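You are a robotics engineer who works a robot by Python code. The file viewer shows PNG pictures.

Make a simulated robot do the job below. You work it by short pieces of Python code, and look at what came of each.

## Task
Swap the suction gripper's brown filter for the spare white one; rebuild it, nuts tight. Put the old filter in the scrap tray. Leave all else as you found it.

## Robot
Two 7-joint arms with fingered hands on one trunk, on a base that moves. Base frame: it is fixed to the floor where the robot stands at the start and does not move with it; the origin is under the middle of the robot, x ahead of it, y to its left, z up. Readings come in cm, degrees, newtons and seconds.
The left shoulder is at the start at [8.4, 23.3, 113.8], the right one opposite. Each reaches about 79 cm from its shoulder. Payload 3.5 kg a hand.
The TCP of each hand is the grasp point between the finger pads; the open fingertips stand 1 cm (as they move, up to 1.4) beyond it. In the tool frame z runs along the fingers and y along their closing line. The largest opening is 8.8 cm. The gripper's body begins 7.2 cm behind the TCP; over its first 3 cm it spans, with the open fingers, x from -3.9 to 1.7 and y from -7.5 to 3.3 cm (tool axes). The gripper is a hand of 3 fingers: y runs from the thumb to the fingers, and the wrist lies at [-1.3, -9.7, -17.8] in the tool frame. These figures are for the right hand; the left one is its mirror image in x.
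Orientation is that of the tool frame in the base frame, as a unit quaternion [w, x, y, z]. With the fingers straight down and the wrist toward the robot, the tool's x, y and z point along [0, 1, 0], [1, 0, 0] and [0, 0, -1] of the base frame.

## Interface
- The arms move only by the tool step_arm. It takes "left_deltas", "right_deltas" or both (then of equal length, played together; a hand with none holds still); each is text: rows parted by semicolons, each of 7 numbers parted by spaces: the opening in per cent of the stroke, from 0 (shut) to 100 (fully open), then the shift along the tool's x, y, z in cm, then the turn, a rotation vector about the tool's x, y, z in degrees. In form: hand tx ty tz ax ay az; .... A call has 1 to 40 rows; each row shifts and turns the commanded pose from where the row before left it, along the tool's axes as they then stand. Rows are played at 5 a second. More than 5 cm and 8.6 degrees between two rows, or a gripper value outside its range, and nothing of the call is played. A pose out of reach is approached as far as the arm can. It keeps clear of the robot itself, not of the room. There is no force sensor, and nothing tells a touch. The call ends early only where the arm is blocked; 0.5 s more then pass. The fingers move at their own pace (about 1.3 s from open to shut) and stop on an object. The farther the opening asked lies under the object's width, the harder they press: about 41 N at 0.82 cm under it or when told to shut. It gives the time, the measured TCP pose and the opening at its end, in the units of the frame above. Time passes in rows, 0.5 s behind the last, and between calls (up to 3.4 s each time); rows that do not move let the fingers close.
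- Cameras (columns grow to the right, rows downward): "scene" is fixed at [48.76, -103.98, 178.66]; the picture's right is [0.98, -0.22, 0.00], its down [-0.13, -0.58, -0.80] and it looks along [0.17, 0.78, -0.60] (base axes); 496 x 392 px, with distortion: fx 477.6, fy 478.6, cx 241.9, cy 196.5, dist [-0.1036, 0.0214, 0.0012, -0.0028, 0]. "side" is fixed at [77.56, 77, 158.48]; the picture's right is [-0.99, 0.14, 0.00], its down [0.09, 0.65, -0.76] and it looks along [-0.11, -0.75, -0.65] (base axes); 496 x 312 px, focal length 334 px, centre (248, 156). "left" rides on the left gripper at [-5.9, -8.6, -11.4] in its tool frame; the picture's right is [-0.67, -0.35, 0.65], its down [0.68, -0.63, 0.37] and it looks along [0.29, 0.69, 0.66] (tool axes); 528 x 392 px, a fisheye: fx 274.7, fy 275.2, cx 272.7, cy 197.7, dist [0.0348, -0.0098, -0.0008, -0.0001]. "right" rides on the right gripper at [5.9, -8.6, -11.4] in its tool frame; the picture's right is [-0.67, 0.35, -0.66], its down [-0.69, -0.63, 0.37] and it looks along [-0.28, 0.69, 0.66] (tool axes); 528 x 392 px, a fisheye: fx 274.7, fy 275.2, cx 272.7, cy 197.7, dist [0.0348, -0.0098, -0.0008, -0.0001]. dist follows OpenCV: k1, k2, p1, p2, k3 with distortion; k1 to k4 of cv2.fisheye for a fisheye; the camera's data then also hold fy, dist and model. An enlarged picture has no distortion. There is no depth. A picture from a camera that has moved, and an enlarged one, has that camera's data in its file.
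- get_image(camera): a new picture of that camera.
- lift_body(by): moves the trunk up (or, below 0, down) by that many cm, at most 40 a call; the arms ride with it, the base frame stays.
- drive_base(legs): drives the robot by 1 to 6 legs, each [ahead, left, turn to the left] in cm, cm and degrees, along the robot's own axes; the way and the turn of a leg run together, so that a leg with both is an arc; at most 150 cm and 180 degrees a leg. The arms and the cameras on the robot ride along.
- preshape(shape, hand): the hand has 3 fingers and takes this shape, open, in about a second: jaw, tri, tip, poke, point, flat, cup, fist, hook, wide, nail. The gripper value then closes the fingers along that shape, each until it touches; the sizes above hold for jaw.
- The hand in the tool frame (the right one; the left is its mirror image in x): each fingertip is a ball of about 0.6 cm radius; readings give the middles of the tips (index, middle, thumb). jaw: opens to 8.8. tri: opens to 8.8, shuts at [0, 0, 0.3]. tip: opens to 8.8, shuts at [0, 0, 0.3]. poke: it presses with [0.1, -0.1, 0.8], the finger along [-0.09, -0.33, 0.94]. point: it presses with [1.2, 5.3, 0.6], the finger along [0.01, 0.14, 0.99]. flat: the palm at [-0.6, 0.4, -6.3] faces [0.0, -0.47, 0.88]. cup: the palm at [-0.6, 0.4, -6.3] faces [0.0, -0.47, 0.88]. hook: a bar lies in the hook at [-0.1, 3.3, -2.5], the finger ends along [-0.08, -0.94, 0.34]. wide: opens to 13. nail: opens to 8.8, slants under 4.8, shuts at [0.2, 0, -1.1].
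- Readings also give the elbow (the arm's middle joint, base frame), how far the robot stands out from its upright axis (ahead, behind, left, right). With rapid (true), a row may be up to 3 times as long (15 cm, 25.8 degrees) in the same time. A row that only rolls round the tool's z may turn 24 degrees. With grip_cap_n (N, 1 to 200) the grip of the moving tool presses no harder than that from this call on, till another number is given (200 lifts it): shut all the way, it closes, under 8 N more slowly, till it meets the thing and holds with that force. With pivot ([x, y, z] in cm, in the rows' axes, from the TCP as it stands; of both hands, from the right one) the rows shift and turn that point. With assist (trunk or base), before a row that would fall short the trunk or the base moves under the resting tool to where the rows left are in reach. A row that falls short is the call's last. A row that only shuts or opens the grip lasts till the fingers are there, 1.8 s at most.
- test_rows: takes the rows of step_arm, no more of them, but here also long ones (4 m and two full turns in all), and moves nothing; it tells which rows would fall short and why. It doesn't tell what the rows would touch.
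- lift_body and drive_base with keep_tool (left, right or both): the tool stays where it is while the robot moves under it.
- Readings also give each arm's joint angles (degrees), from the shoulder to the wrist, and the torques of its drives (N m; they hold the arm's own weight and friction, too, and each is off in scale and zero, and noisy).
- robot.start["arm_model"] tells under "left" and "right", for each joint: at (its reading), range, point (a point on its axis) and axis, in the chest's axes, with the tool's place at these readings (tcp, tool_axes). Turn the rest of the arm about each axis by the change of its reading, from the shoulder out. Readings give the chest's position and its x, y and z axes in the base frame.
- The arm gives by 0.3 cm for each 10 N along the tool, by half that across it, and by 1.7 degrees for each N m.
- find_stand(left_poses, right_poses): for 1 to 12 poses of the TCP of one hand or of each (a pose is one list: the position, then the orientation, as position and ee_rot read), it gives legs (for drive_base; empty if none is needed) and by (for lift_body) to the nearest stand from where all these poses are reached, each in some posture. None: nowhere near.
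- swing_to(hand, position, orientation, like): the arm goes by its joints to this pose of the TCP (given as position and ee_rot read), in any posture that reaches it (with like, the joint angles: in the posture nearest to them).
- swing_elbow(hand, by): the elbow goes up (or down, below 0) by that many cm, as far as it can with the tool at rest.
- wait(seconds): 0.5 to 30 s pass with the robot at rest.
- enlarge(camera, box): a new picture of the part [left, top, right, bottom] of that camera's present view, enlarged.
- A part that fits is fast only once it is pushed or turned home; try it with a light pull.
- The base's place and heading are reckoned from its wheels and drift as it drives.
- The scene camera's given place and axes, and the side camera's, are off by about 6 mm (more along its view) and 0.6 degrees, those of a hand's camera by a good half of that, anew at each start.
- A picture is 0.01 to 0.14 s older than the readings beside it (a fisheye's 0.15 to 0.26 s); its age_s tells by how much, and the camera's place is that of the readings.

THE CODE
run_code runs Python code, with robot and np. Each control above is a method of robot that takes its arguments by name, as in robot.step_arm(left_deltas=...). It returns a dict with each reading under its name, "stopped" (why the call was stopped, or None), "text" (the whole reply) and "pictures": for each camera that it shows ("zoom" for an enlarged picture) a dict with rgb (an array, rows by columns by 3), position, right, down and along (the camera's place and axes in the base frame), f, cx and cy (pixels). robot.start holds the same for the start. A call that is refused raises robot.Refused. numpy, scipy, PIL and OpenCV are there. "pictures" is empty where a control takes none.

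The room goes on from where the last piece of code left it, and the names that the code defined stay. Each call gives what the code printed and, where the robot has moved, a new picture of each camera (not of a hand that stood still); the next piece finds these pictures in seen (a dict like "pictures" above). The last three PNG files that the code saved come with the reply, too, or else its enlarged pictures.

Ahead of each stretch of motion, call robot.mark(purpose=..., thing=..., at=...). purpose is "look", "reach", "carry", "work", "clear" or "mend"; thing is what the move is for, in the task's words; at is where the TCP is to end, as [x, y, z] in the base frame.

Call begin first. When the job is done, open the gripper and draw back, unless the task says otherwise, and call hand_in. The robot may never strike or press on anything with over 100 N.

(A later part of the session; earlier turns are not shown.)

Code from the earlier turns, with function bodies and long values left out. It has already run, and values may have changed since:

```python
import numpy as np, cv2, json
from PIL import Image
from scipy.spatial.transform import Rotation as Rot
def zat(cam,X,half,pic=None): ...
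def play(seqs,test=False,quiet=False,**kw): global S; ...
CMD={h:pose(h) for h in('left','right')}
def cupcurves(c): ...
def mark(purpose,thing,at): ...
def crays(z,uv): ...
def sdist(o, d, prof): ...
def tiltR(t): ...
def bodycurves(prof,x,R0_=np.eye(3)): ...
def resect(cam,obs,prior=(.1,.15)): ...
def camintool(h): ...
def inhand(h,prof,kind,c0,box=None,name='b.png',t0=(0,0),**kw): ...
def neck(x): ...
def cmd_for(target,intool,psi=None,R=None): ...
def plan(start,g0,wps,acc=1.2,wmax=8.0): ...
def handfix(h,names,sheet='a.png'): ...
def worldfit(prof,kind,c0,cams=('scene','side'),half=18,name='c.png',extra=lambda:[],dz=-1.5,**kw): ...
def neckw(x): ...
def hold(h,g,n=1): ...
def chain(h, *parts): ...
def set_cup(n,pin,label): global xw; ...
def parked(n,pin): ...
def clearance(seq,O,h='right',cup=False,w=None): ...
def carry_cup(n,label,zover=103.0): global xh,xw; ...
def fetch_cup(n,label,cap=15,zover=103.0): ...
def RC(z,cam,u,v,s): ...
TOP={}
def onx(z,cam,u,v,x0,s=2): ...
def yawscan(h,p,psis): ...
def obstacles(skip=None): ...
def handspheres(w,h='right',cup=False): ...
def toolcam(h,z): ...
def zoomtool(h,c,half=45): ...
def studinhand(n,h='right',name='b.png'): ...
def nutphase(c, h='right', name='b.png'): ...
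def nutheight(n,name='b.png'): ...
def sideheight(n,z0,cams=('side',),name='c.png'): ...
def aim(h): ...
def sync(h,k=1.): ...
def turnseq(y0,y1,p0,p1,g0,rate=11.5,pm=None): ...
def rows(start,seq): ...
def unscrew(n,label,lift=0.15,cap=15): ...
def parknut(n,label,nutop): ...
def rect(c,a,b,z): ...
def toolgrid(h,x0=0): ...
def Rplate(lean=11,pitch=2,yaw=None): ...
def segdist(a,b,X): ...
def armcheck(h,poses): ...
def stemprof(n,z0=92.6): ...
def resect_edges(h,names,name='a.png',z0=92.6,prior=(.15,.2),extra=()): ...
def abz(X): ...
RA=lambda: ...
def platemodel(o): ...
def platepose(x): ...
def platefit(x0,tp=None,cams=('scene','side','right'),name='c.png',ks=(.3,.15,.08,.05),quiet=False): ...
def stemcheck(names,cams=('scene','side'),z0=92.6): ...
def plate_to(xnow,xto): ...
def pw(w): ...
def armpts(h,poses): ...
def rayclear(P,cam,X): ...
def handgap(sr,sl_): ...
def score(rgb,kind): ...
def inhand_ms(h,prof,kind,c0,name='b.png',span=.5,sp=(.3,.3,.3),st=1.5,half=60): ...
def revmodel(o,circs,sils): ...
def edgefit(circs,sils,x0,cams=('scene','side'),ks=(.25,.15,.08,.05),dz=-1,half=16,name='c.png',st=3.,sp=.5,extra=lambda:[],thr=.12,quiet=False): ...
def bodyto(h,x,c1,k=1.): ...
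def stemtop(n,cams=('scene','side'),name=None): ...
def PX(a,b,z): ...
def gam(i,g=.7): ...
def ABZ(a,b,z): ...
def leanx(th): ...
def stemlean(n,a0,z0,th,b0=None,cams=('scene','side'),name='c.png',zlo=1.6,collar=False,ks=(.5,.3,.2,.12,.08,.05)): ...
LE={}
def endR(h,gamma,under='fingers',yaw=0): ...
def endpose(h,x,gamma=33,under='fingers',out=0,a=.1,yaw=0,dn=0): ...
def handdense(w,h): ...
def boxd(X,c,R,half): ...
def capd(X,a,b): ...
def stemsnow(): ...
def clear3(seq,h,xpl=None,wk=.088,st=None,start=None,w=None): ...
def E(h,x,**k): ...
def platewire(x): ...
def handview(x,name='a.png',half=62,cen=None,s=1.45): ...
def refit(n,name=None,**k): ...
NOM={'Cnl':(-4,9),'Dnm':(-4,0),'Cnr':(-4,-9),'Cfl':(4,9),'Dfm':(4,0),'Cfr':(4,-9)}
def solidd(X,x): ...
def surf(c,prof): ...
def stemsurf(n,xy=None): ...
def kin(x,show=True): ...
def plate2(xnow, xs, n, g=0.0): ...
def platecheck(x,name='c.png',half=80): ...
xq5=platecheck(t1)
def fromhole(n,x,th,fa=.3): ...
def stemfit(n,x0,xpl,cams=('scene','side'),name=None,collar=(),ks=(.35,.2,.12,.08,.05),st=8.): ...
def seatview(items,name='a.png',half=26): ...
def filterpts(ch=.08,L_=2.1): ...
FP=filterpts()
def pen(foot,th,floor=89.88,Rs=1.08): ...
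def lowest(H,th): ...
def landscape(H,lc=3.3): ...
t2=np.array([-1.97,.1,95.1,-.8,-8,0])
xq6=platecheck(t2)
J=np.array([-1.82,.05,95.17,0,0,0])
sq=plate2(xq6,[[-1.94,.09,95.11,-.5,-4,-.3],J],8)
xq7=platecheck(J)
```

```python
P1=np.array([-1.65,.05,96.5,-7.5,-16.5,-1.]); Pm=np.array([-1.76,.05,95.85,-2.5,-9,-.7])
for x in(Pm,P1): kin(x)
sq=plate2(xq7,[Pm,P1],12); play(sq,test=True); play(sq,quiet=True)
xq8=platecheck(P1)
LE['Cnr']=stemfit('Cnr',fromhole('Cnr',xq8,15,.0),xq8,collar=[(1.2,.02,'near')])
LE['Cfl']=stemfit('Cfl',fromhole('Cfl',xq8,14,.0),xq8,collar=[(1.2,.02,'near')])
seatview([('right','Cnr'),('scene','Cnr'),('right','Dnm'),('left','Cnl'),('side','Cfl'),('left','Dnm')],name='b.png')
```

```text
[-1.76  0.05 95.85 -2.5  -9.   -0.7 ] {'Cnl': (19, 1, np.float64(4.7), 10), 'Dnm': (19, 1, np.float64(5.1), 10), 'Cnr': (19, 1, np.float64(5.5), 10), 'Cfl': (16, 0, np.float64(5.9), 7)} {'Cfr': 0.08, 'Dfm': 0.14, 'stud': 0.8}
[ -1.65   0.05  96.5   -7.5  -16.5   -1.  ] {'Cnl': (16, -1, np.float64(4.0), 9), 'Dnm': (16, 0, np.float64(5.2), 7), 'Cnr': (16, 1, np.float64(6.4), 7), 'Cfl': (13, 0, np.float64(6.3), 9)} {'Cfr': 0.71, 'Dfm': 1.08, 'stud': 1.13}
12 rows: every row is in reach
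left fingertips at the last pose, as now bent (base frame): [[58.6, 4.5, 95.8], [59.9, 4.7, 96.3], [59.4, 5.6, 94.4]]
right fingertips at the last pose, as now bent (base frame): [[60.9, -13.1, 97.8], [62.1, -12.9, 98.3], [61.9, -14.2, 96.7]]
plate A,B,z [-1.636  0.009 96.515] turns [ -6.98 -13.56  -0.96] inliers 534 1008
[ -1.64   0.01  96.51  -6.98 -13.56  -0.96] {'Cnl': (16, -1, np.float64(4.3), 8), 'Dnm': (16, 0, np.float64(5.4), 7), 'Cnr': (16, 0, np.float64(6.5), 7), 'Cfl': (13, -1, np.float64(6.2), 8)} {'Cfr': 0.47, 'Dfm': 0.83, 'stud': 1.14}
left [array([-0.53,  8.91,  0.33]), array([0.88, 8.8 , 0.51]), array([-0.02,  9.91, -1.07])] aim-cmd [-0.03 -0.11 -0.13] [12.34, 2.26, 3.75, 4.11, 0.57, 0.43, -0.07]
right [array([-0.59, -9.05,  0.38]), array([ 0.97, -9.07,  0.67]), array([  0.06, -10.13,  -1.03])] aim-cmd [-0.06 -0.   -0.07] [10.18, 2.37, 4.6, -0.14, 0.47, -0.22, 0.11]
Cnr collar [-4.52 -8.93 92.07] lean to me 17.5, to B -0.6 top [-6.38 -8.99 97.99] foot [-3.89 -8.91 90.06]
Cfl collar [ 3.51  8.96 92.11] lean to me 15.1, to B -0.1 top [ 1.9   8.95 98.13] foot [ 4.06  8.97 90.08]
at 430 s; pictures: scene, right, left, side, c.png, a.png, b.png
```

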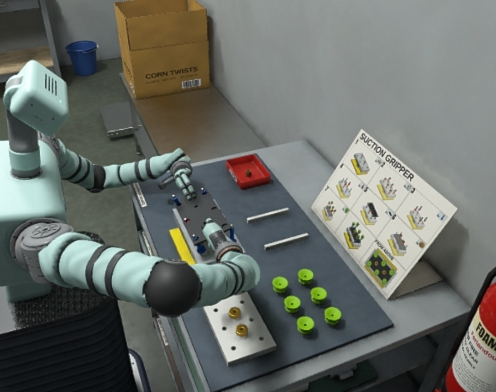

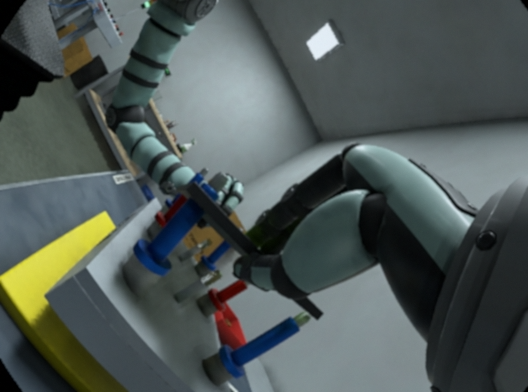

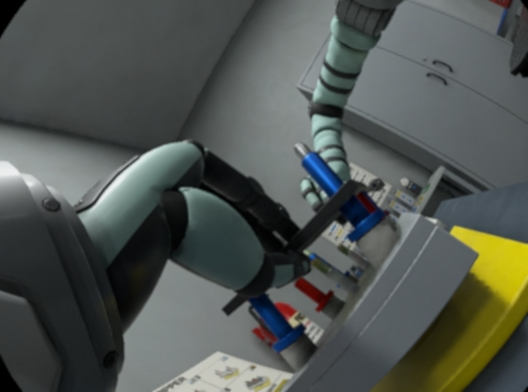

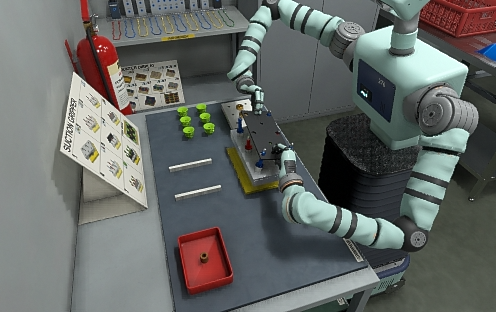

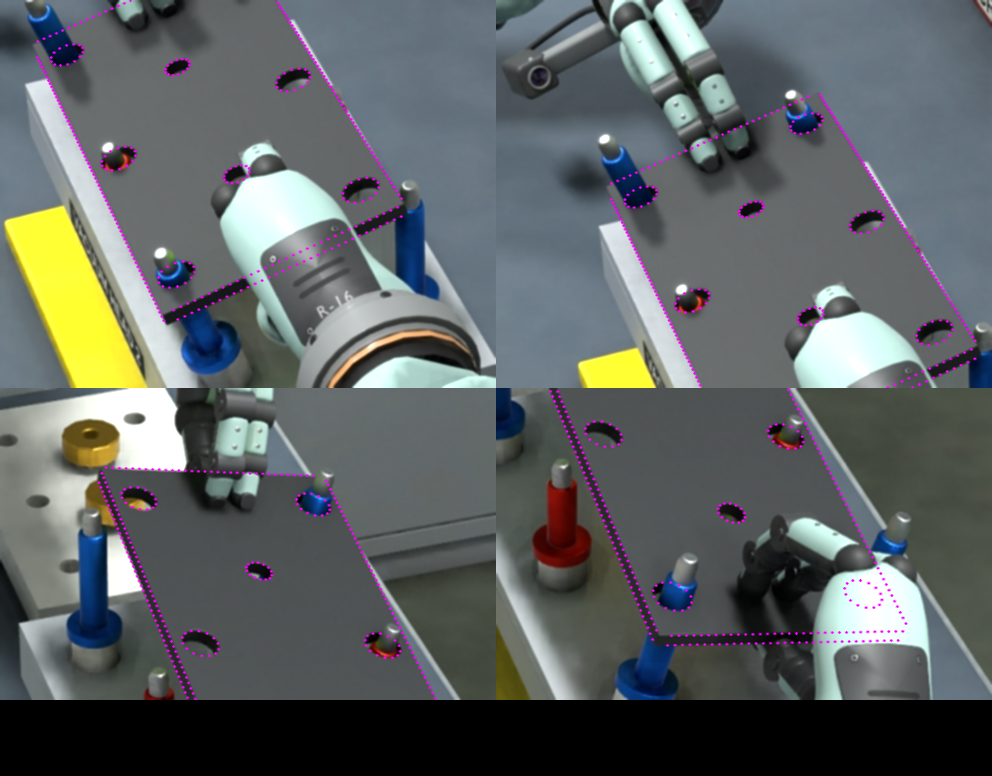

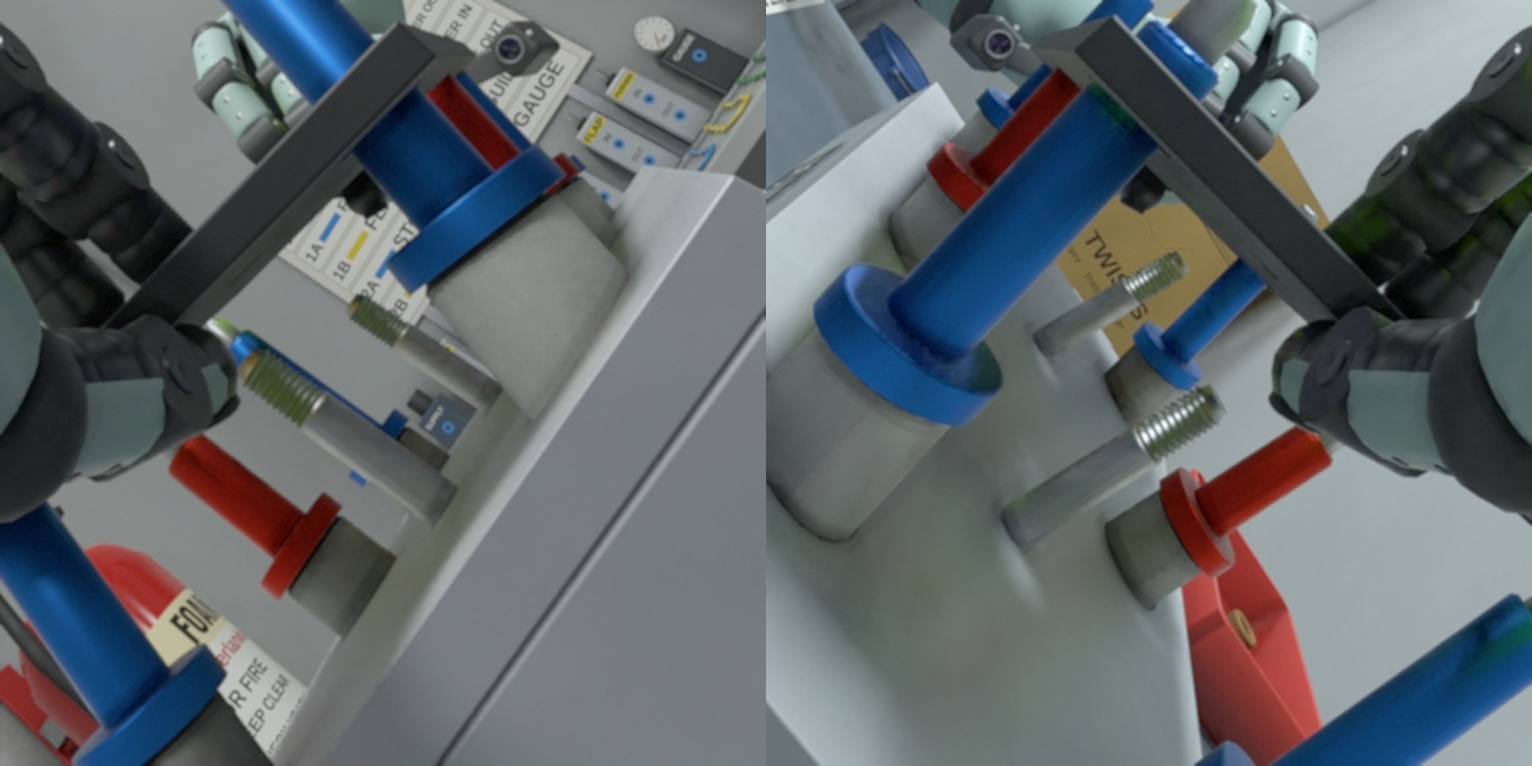

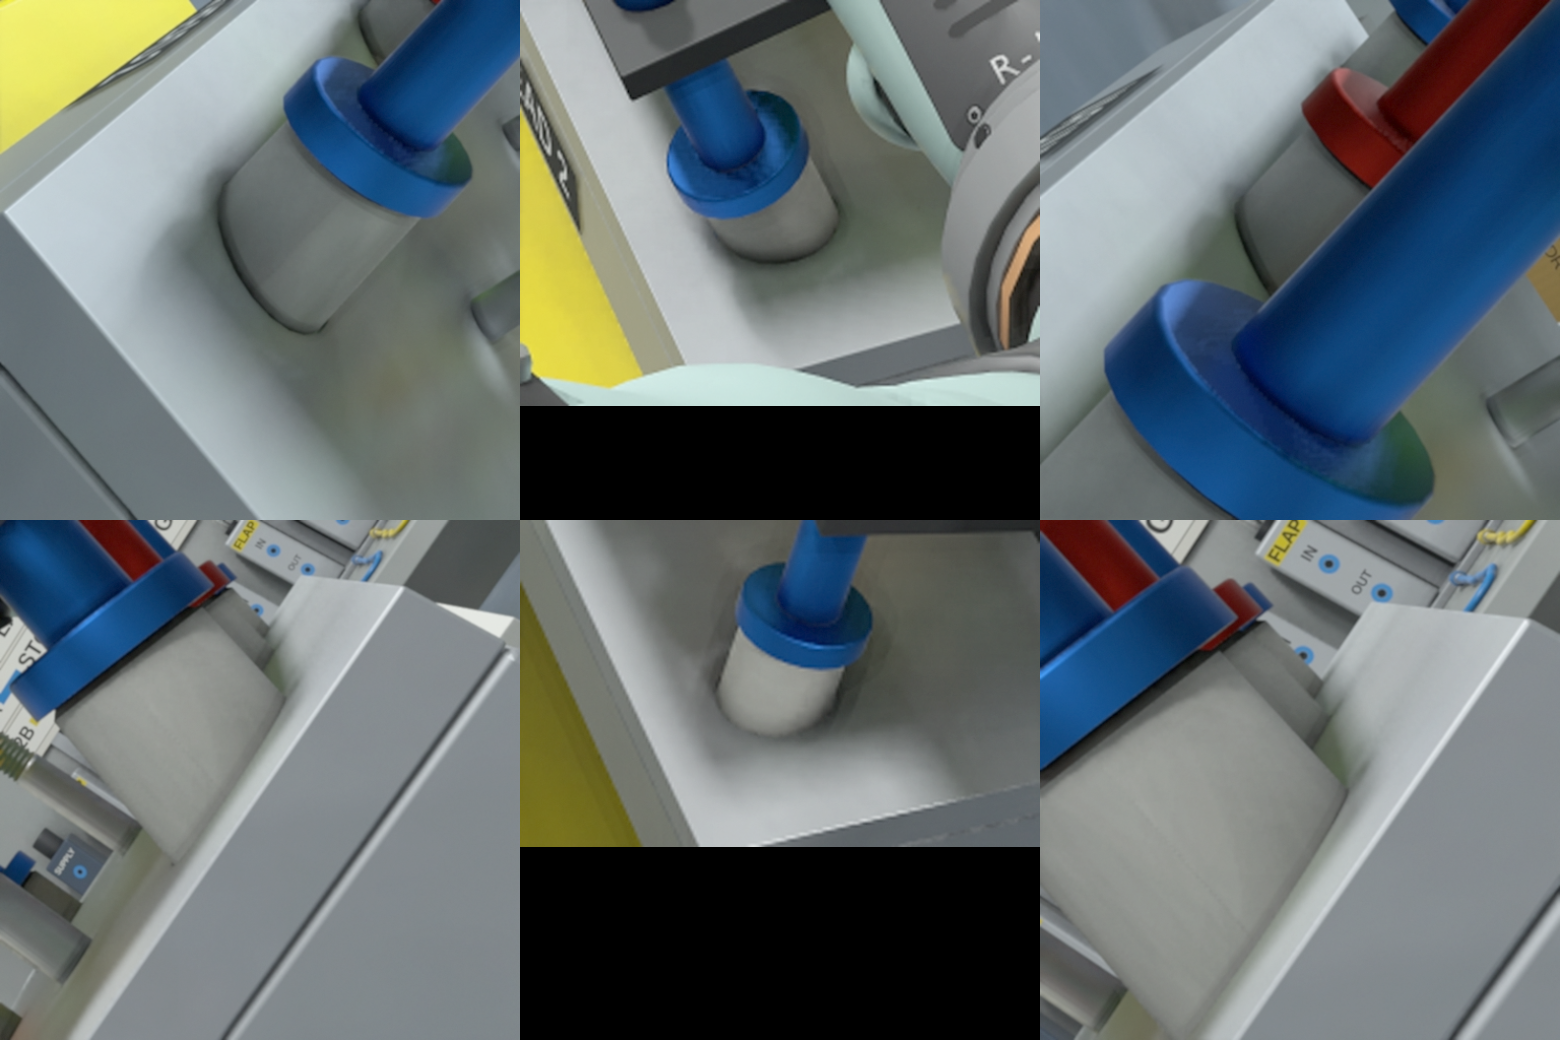

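```python
def XR(a,b,z,rho,phi,psi=0): return np.r_[a,b,z,np.degrees((Rot.from_rotvec([0,0,np.radians(psi)])*Rot.from_rotvec([np.radians(rho),0,0])*Rot.from_rotvec([0,np.radians(-phi),0])).as_rotvec())]
Pa=XR(-1.45,0,96.62,-7.7,16.3,-1); Pb=XR(-.9,0,96.62,-7.7,16.3,-.5); P2=XR(-.3,0,96.62,-7.7,16)
for x in(Pa,Pb,P2): kin(x)
sq=plate2(xq8,[Pa,Pb],6); play(sq,test=True); play(sq,quiet=True)
xq9=platecheck(Pb)
def holeoff(x):
    c,Rp=platepose(x); return {n:(Rp.T@(TOP[n]-c)-[*NOM[n],-.5]).round(2) for n in('Cfr','Dfm')}
print(holeoff(xq9))
```

```text
[ -1.45   0.    96.62  -7.79 -16.21   0.1 ] {'Cnl': (15, -3, np.float64(4.1), 11), 'Dnm': (13, -1, np.float64(5.3), 9), 'Cnr': (12, 0, np.float64(6.6), 9), 'Cfl': (13, 0, np.float64(6.4), 9)} {'Cfr': 0.63, 'Dfm': 1.12, 'stud': 1.17}
[ -0.9    0.    96.62  -7.72 -16.24   0.6 ] {'Cnl': (8, -3, np.float64(4.1), 13), 'Dnm': (7, -2, np.float64(5.3), 13), 'Cnr': (7, -1, np.float64(6.5), 13), 'Cfl': (8, 0, np.float64(6.3), 11)} {'Cfr': 0.47, 'Dfm': 0.99, 'stud': 1.04}
[ -0.3    0.    96.62  -7.65 -15.98   1.08] {'Cnl': (1, -4, np.float64(4.2), 19), 'Dnm': (1, -2, np.float64(5.4), 18), 'Cnr': (1, -1, np.float64(6.6), 18), 'Cfl': (3, 0, np.float64(6.3), 14)} {'Cfr': 0.49, 'Dfm': 0.93, 'stud': 0.88}
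6 rows: every row is in reach
left fingertips at the last pose, as now bent (base frame): [[59.1, 4.6, 95.7], [60.4, 4.8, 96.3], [59.9, 5.7, 94.3]]
right fingertips at the last pose, as now bent (base frame): [[61.7, -13.0, 98.0], [63.0, -12.7, 98.6], [62.9, -14.0, 97.0]]
plate A,B,z [-1.029  0.013 96.639] turns [ -8.06 -17.78   0.52] inliers 468 999
[ -1.03   0.01  96.64  -8.06 -17.78   0.52] {'Cnl': (9, -3, np.float64(4.0), 14), 'Dnm': (8, -2, np.float64(5.2), 13), 'Cnr': (8, 0, np.float64(6.5), 13), 'Cfl': (9, 0, np.float64(6.4), 12)} {'Cfr': 0.7, 'Dfm': 1.16, 'stud': 1.07}
left [array([-0.55,  8.97,  0.42]), array([0.9 , 8.89, 0.53]), array([-0.04, 10.01, -1.02])] aim-cmd [-0.03 -0.07 -0.13] [12.61, 2.25, 3.65, 4.44, 0.56, 0.43, -0.05]
right [array([-0.6 , -8.95,  0.25]), array([ 0.97, -8.96,  0.5 ]), array([  0.03, -10.01,  -1.19])] aim-cmd [-0.02  0.01 -0.05] [10.5, 2.96, 4.69, 0.3, 0.45, -0.09, 0.1]
{'Cfr': array([ 0.97, -0.03, -0.79]), 'Dfm': array([ 0.72,  0.1 , -1.23])}
at 431 s; pictures: scene, right, left, side, c.png, a.png
```

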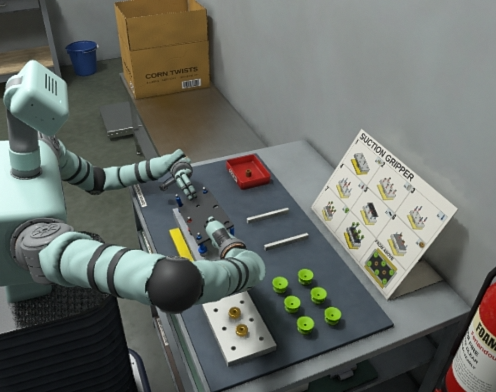

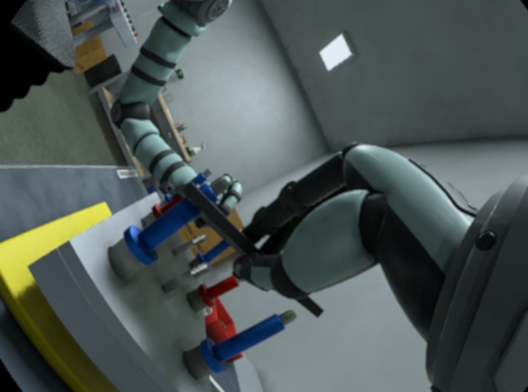

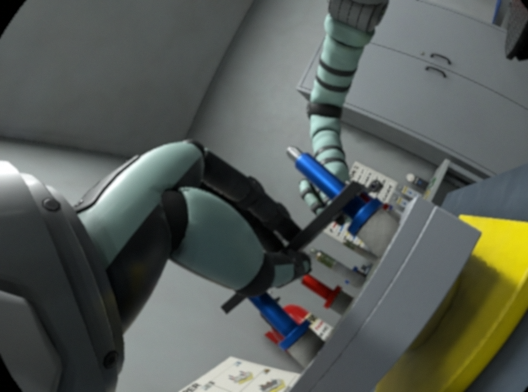

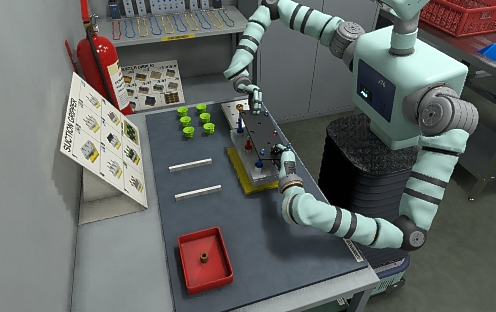

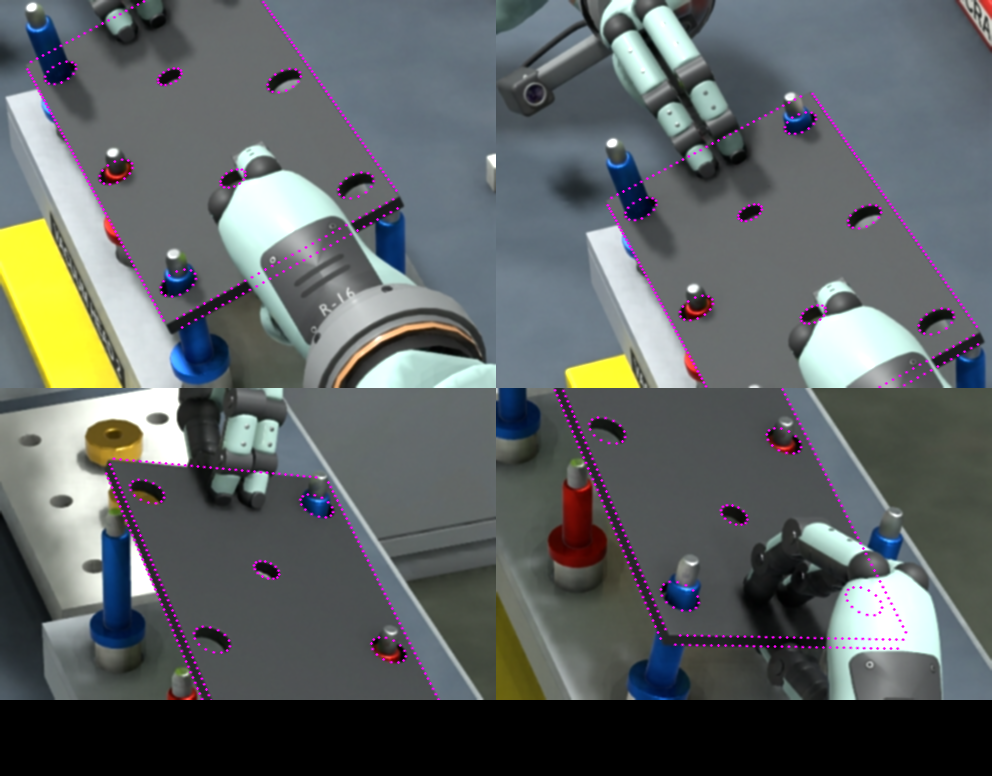

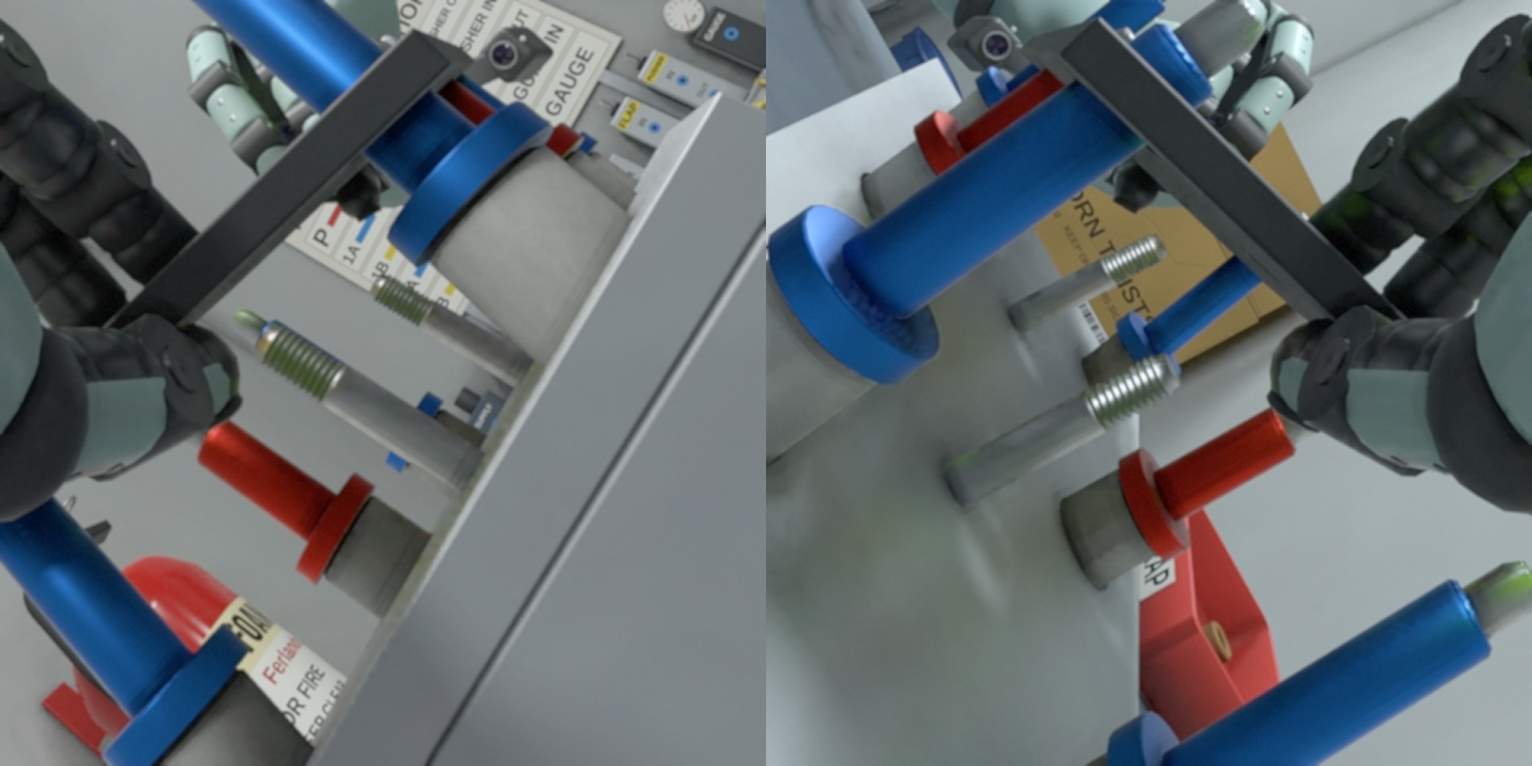

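```python
Pa=XR(-.5,.06,96.62,-7.5,16); P2=XR(-.12,.1,96.6,-7,14.5)
for x in(Pa,P2): kin(x); print(holeoff(x))
sq=plate2(xq9,[Pa,P2],6); play(sq,quiet=True)
xqa=platecheck(P2); print(holeoff(xqa))
def tipfit(n,X0,cams=('side','scene'),name='b.png'):
    L_=3.5 if n[0]=='D' else 5.3; T_=TOP[n][2]-91.99
    x=edgefit2([(1.2,.02,'near'),(1.2,.48,'far')],[(.6,.9,L_-.15),(.4,L_+.1,L_+.5)],np.r_[X0[:2],91.99,0,0],np.r_[X0[:2],91.99+L_/2],cams,(.25,.15,.08,.05),name,st=.3,sp=.3)
    print(n,'collar',abz(x[:3])[0],np.degrees(x[3:]).round(1)); return x
x=tipfit('Dfm',TOP['Dfm'],cams=('side',),name=None); x=tipfit('Cfr',TOP['Cfr'],cams=('side',))
```

```text
[ -0.5    0.06  96.62  -7.45 -15.98   1.05] {'Cnl': (4, -3, np.float64(4.2), 16), 'Dnm': (3, -1, np.float64(5.4), 16), 'Cnr': (2, 0, np.float64(6.6), 16), 'Cfl': (5, 1, np.float64(6.4), 13)} {'Cfr': 0.42, 'Dfm': 0.97, 'stud': 0.98}
{'Cfr': array([ 0.41, -0.14, -0.37]), 'Dfm': array([ 0.26, -0.01, -0.93])}
[ -0.12   0.1   96.6   -6.96 -14.48   0.89] {'Cnl': (-1, -2, np.float64(4.4), 18), 'Dnm': (-1, -1, np.float64(5.5), 17), 'Cnr': (-1, 0, np.float64(6.6), 17), 'Cfl': (2, 1, np.float64(6.4), 14)} {'Cfr': 0.31, 'Dfm': 0.77, 'stud': 0.89}
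{'Cfr': array([ 0.09, -0.18, -0.07]), 'Dfm': array([-0.07, -0.06, -0.71])}
plate A,B,z [-0.024  0.144 96.604] turns [ -6.69 -13.51   0.9 ] inliers 495 993
[ -0.02   0.14  96.6   -6.69 -13.51   0.9 ] {'Cnl': (-2, -1, np.float64(4.5), 17), 'Dnm': (-2, 0, np.float64(5.5), 16), 'Cnr': (-1, 1, np.float64(6.6), 16), 'Cfl': (1, 2, np.float64(6.3), 14)} {'Cfr': 0.22, 'Dfm': 0.65, 'stud': 0.91}
left [array([-0.61,  9.07,  0.36]), array([0.85, 8.99, 0.5 ]), array([-0.07, 10.11, -1.07])] aim-cmd [-0.04 -0.1  -0.18] [13.72, 2.1, 3.74, 4.56, 0.66, 0.4, -0.05]
right [array([-0.53, -8.84,  0.29]), array([ 1.  , -8.85,  0.54]), array([ -0.07, -10.  ,  -1.03])] aim-cmd [ 0.02  0.01 -0.11] [10.69, 3.68, 4.53, 0.03, 0.47, 0.11, 0.12]
{'Cfr': array([-0.  , -0.23,  0.06]), 'Dfm': array([-0.14, -0.11, -0.63])}
Dfm collar [ 3.91 -0.02 91.99] [0. 0.]
Cfr collar [  3.54 -10.54  90.82] [-0. -0.]
at 433 s; pictures: scene, right, left, side, c.png, a.png, b.png
```

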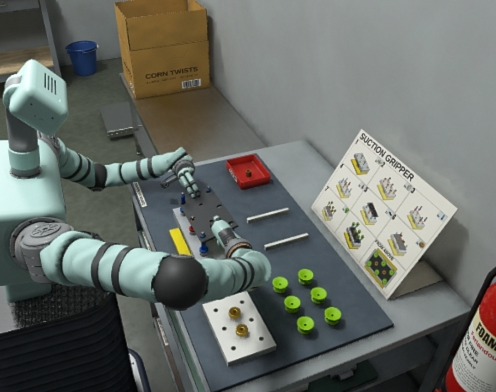

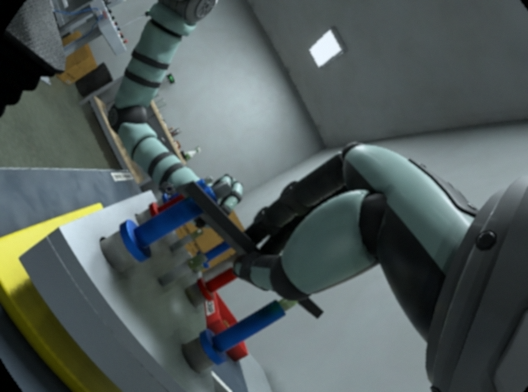

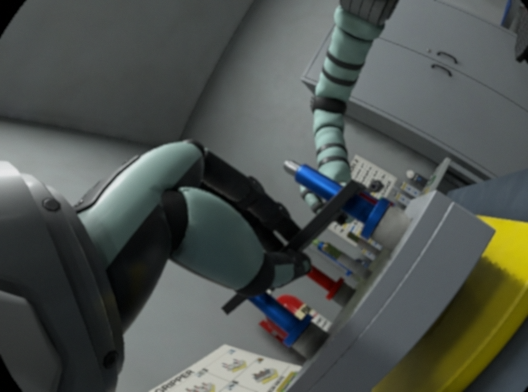

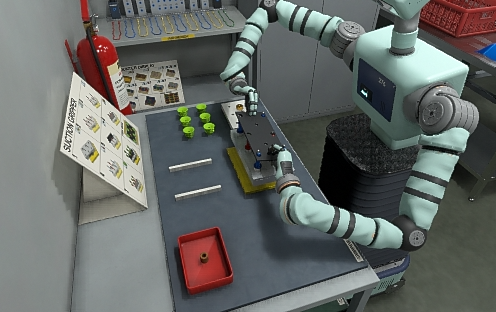

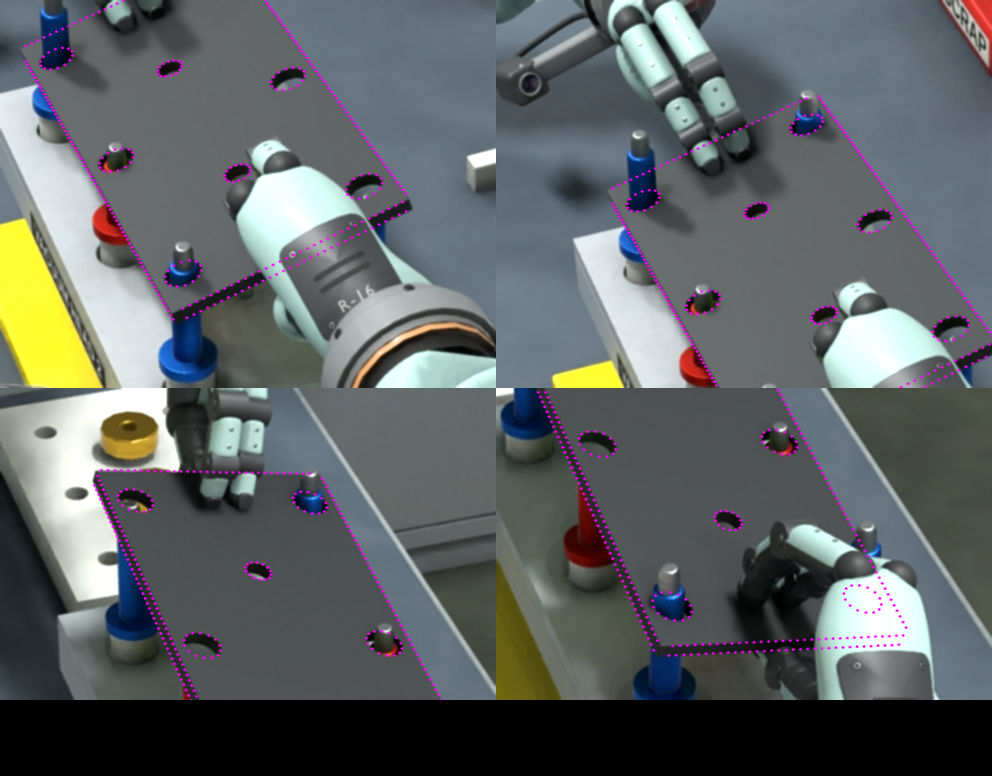

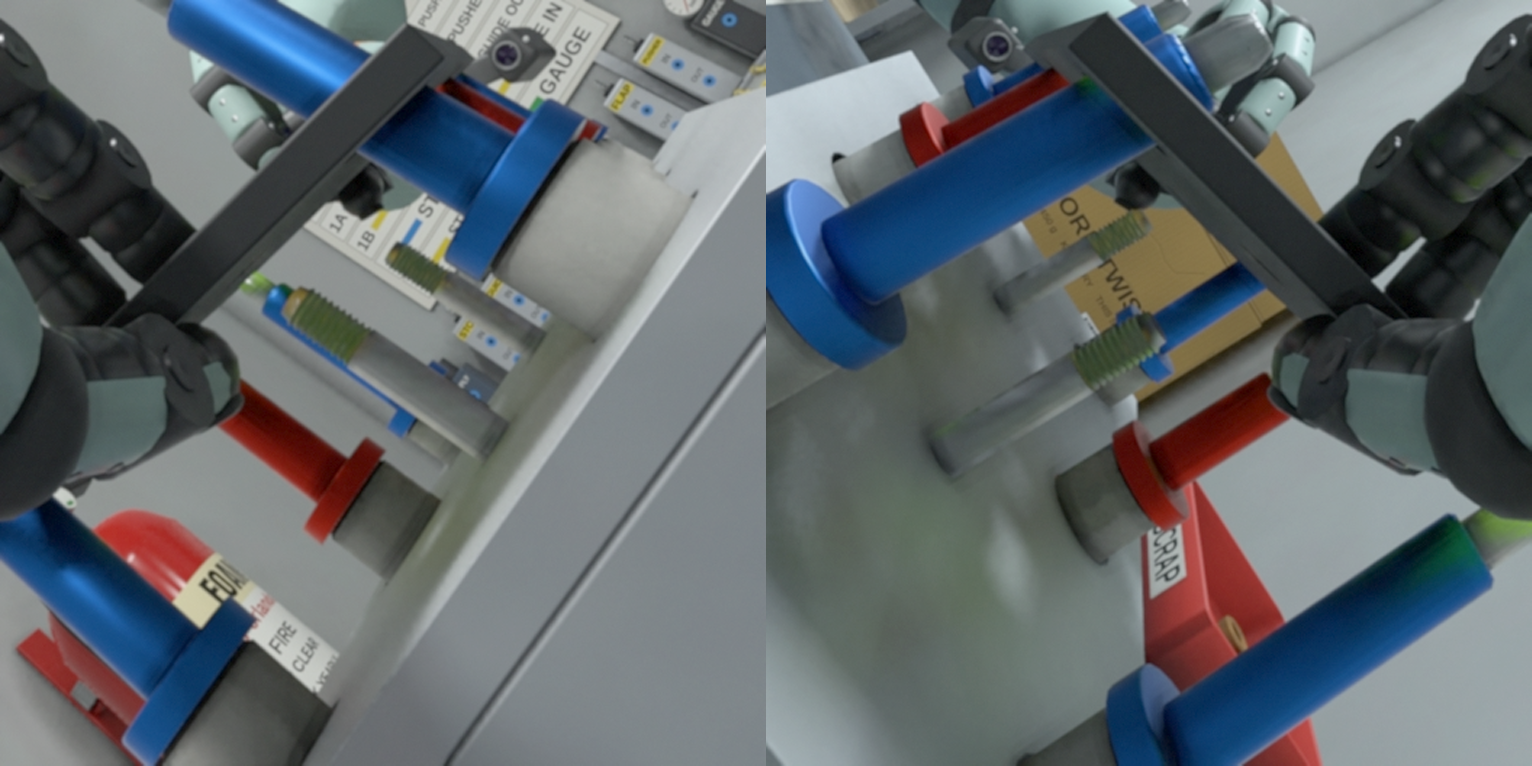

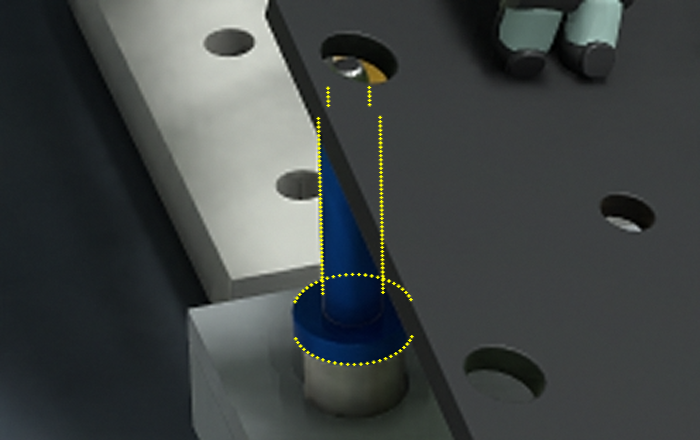

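```python
mark('carry','black plate down over the stems',CMD['right'][0]+[0,0,-4.5])
P3=XR(-.02,.0,96.42,-5,10.5); kin(P3); print(holeoff(P3))
sq=plate2(xqa,[P3],4); play(sq,quiet=True)
xqb=platecheck(P3); print(holeoff(xqb))
def holeview(x,ns,name='b.png'):
    c,Rp=platepose(x); ims=[]
    for n in ns:
        for cam in('side','scene'):
            X=c+Rp@([*NOM[n],0] if n in NOM else [0,4.5 if n=='L' else -4.5,0]); i=gam(zat(cam,X,7)['rgb'],.7); i=cv2.resize(i,(400,int(400*i.shape[0]/i.shape[1]))); ims.append(cv2.copyMakeBorder(i,0,320-i.shape[0],0,0,cv2.BORDER_CONSTANT))
    while len(ims)%4: ims.append(ims[0]*0)
    Image.fromarray(np.vstack([np.hstack(ims[i:i+4]) for i in range(0,len(ims),4)])).save(name)
holeview(xqb,['Cfr','Dfm','Dnm','Cnr'])
```

```text
[ -0.02   0.    96.42  -4.99 -10.49   0.46] {'Cnl': (-1, -1, np.float64(4.8), 13), 'Dnm': (-1, -1, np.float64(5.6), 13), 'Cnr': (-1, 0, np.float64(6.3), 13), 'Cfl': (0, 0, np.float64(6.2), 11)} {'Cfr': 0.11, 'Dfm': 0.45, 'stud': 0.88}
{'Cfr': array([ 0.11, -0.07,  0.74]), 'Dfm': array([-0.05,  0.02, -0.23])}
plate A,B,z [-0.05  -0.049 96.421] turns [ -4.98 -11.15   0.52] inliers 478 998
[ -0.05  -0.05  96.42  -4.98 -11.15   0.52] {'Cnl': (-1, -2, np.float64(4.7), 14), 'Dnm': (-1, -1, np.float64(5.5), 14), 'Cnr': (-1, -1, np.float64(6.3), 13), 'Cfl': (1, 0, np.float64(6.3), 12)} {'Cfr': 0.12, 'Dfm': 0.47, 'stud': 0.87}
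left [array([-0.57,  8.99,  0.29]), array([0.76, 8.87, 0.42]), array([ 0.02, 10.03, -1.12])] aim-cmd [-0.04 -0.07 -0.18] [13.43, 2.92, 3.92, 4.03, 0.56, 0.36, -0.05]
right [array([-0.45, -9.01,  0.33]), array([ 1.08, -9.02,  0.57]), array([  0.15, -10.21,  -1.  ])] aim-cmd [-0.01  0.02 -0.08] [11.17, 3.92, 4.32, -0.81, 0.4, -0.04, 0.15]
{'Cfr': array([ 0.14, -0.02,  0.69]), 'Dfm': array([-0.03,  0.07, -0.27])}
at 434 s; pictures: scene, right, left, side, c.png, a.png, b.png
```

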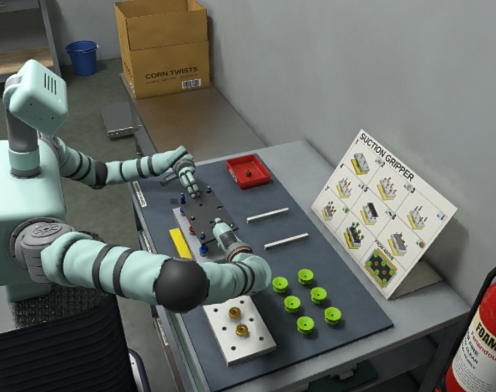

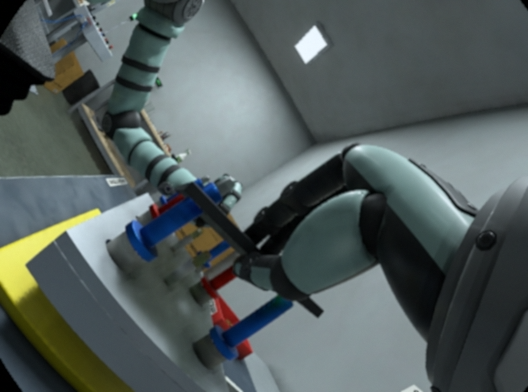

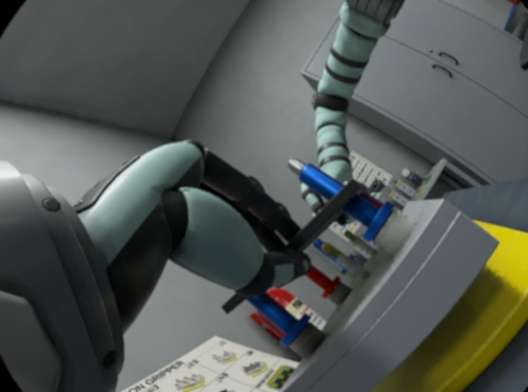

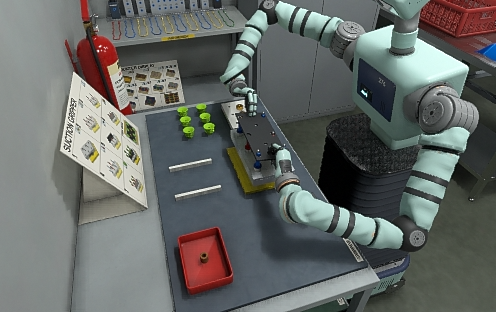

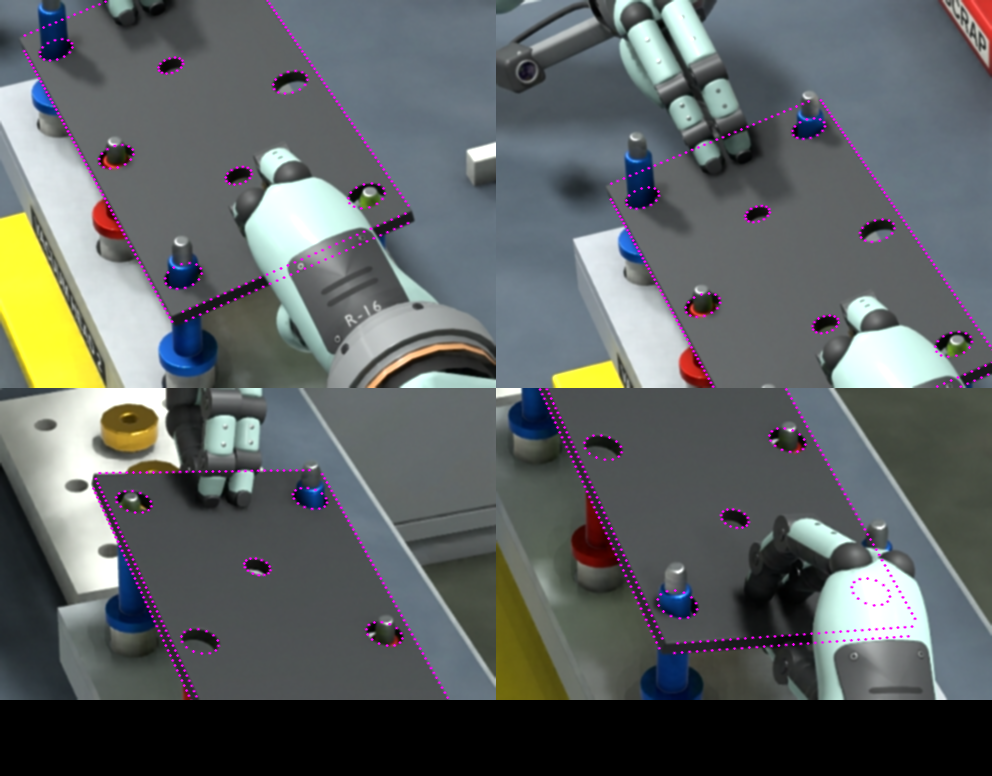

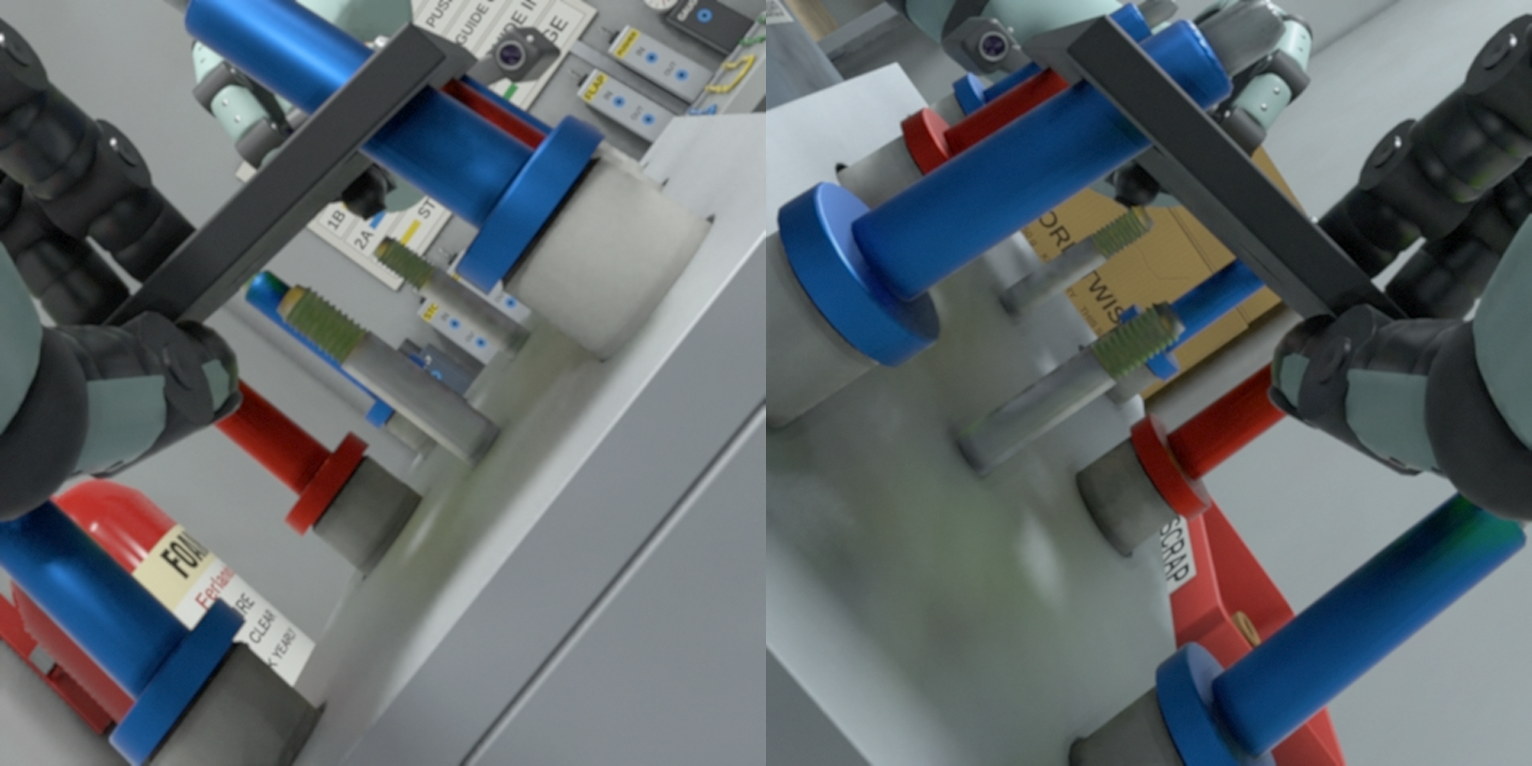

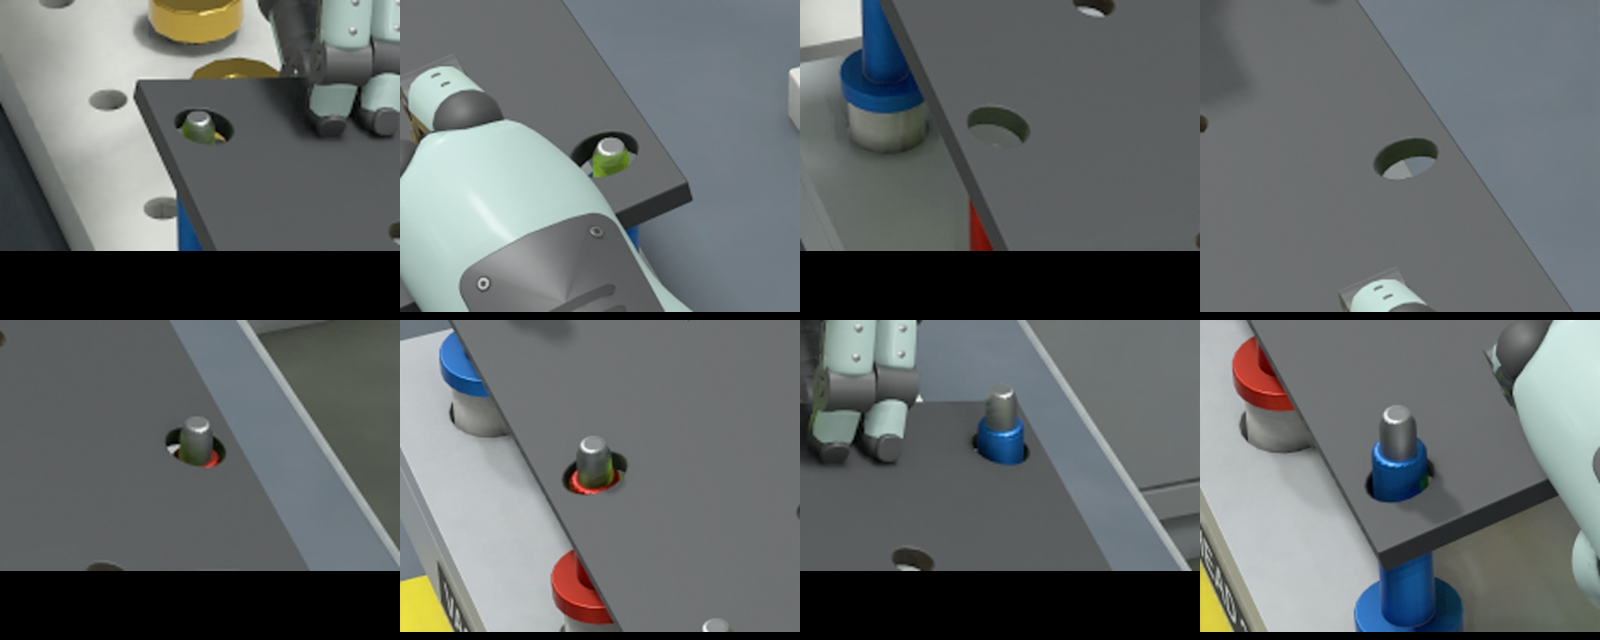

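```python
P4=XR(-.04,-.01,95.78,-1.2,4); kin(P4); print(holeoff(P4))
sq=plate2(xqb,[XR(0,-.02,96.15,-3.2,8),P4],7); play(sq,quiet=True)
xqc=platecheck(P4); print(holeoff(xqc))
holeview(xqc,['Cfr','Dfm','Dnm','Cfl'])
```

```text
[-0.04 -0.01 95.78 -1.2  -4.    0.04] {'Cnl': (0, 0, np.float64(5.2), 4), 'Dnm': (0, 0, np.float64(5.4), 4), 'Cnr': (0, 0, np.float64(5.6), 4), 'Cfl': (0, 0, np.float64(5.7), 4)} {'Cfr': 0.09, 'Dfm': 0.12, 'stud': 0.64}
{'Cfr': array([0.17, 0.01, 2.44]), 'Dfm': array([0.07, 0.02, 0.86])}
plate A,B,z [-0.028 -0.031 95.669] turns [-0.85 -4.05 -0.12] inliers 536 968
[-0.03 -0.03 95.67 -0.85 -4.05 -0.12] {'Cnl': (0, 0, np.float64(5.1), 4), 'Dnm': (0, 0, np.float64(5.3), 4), 'Cnr': (0, 0, np.float64(5.4), 4), 'Cfl': (0, 0, np.float64(5.7), 4)} {'Cfr': 0.05, 'Dfm': 0.09, 'stud': 0.56}
left [array([-0.61,  8.98,  0.46]), array([0.73, 8.86, 0.6 ]), array([-0.03, 10.01, -0.95])] aim-cmd [ 0.   -0.1  -0.13] [12.89, 2.96, 4.05, 4.15, 0.57, 0.31, -0.05]
right [array([-0.47, -9.16,  0.42]), array([ 1.06, -9.17,  0.65]), array([  0.13, -10.27,  -1.06])] aim-cmd [-0.06  0.02 -0.05] [11.1, 4.61, 4.45, -0.4, 0.55, -0.1, 0.17]
{'Cfr': array([0.19, 0.06, 2.6 ]), 'Dfm': array([0.06, 0.05, 0.97])}
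at 436 s; pictures: scene, right, left, side, c.png, a.png, b.png
```

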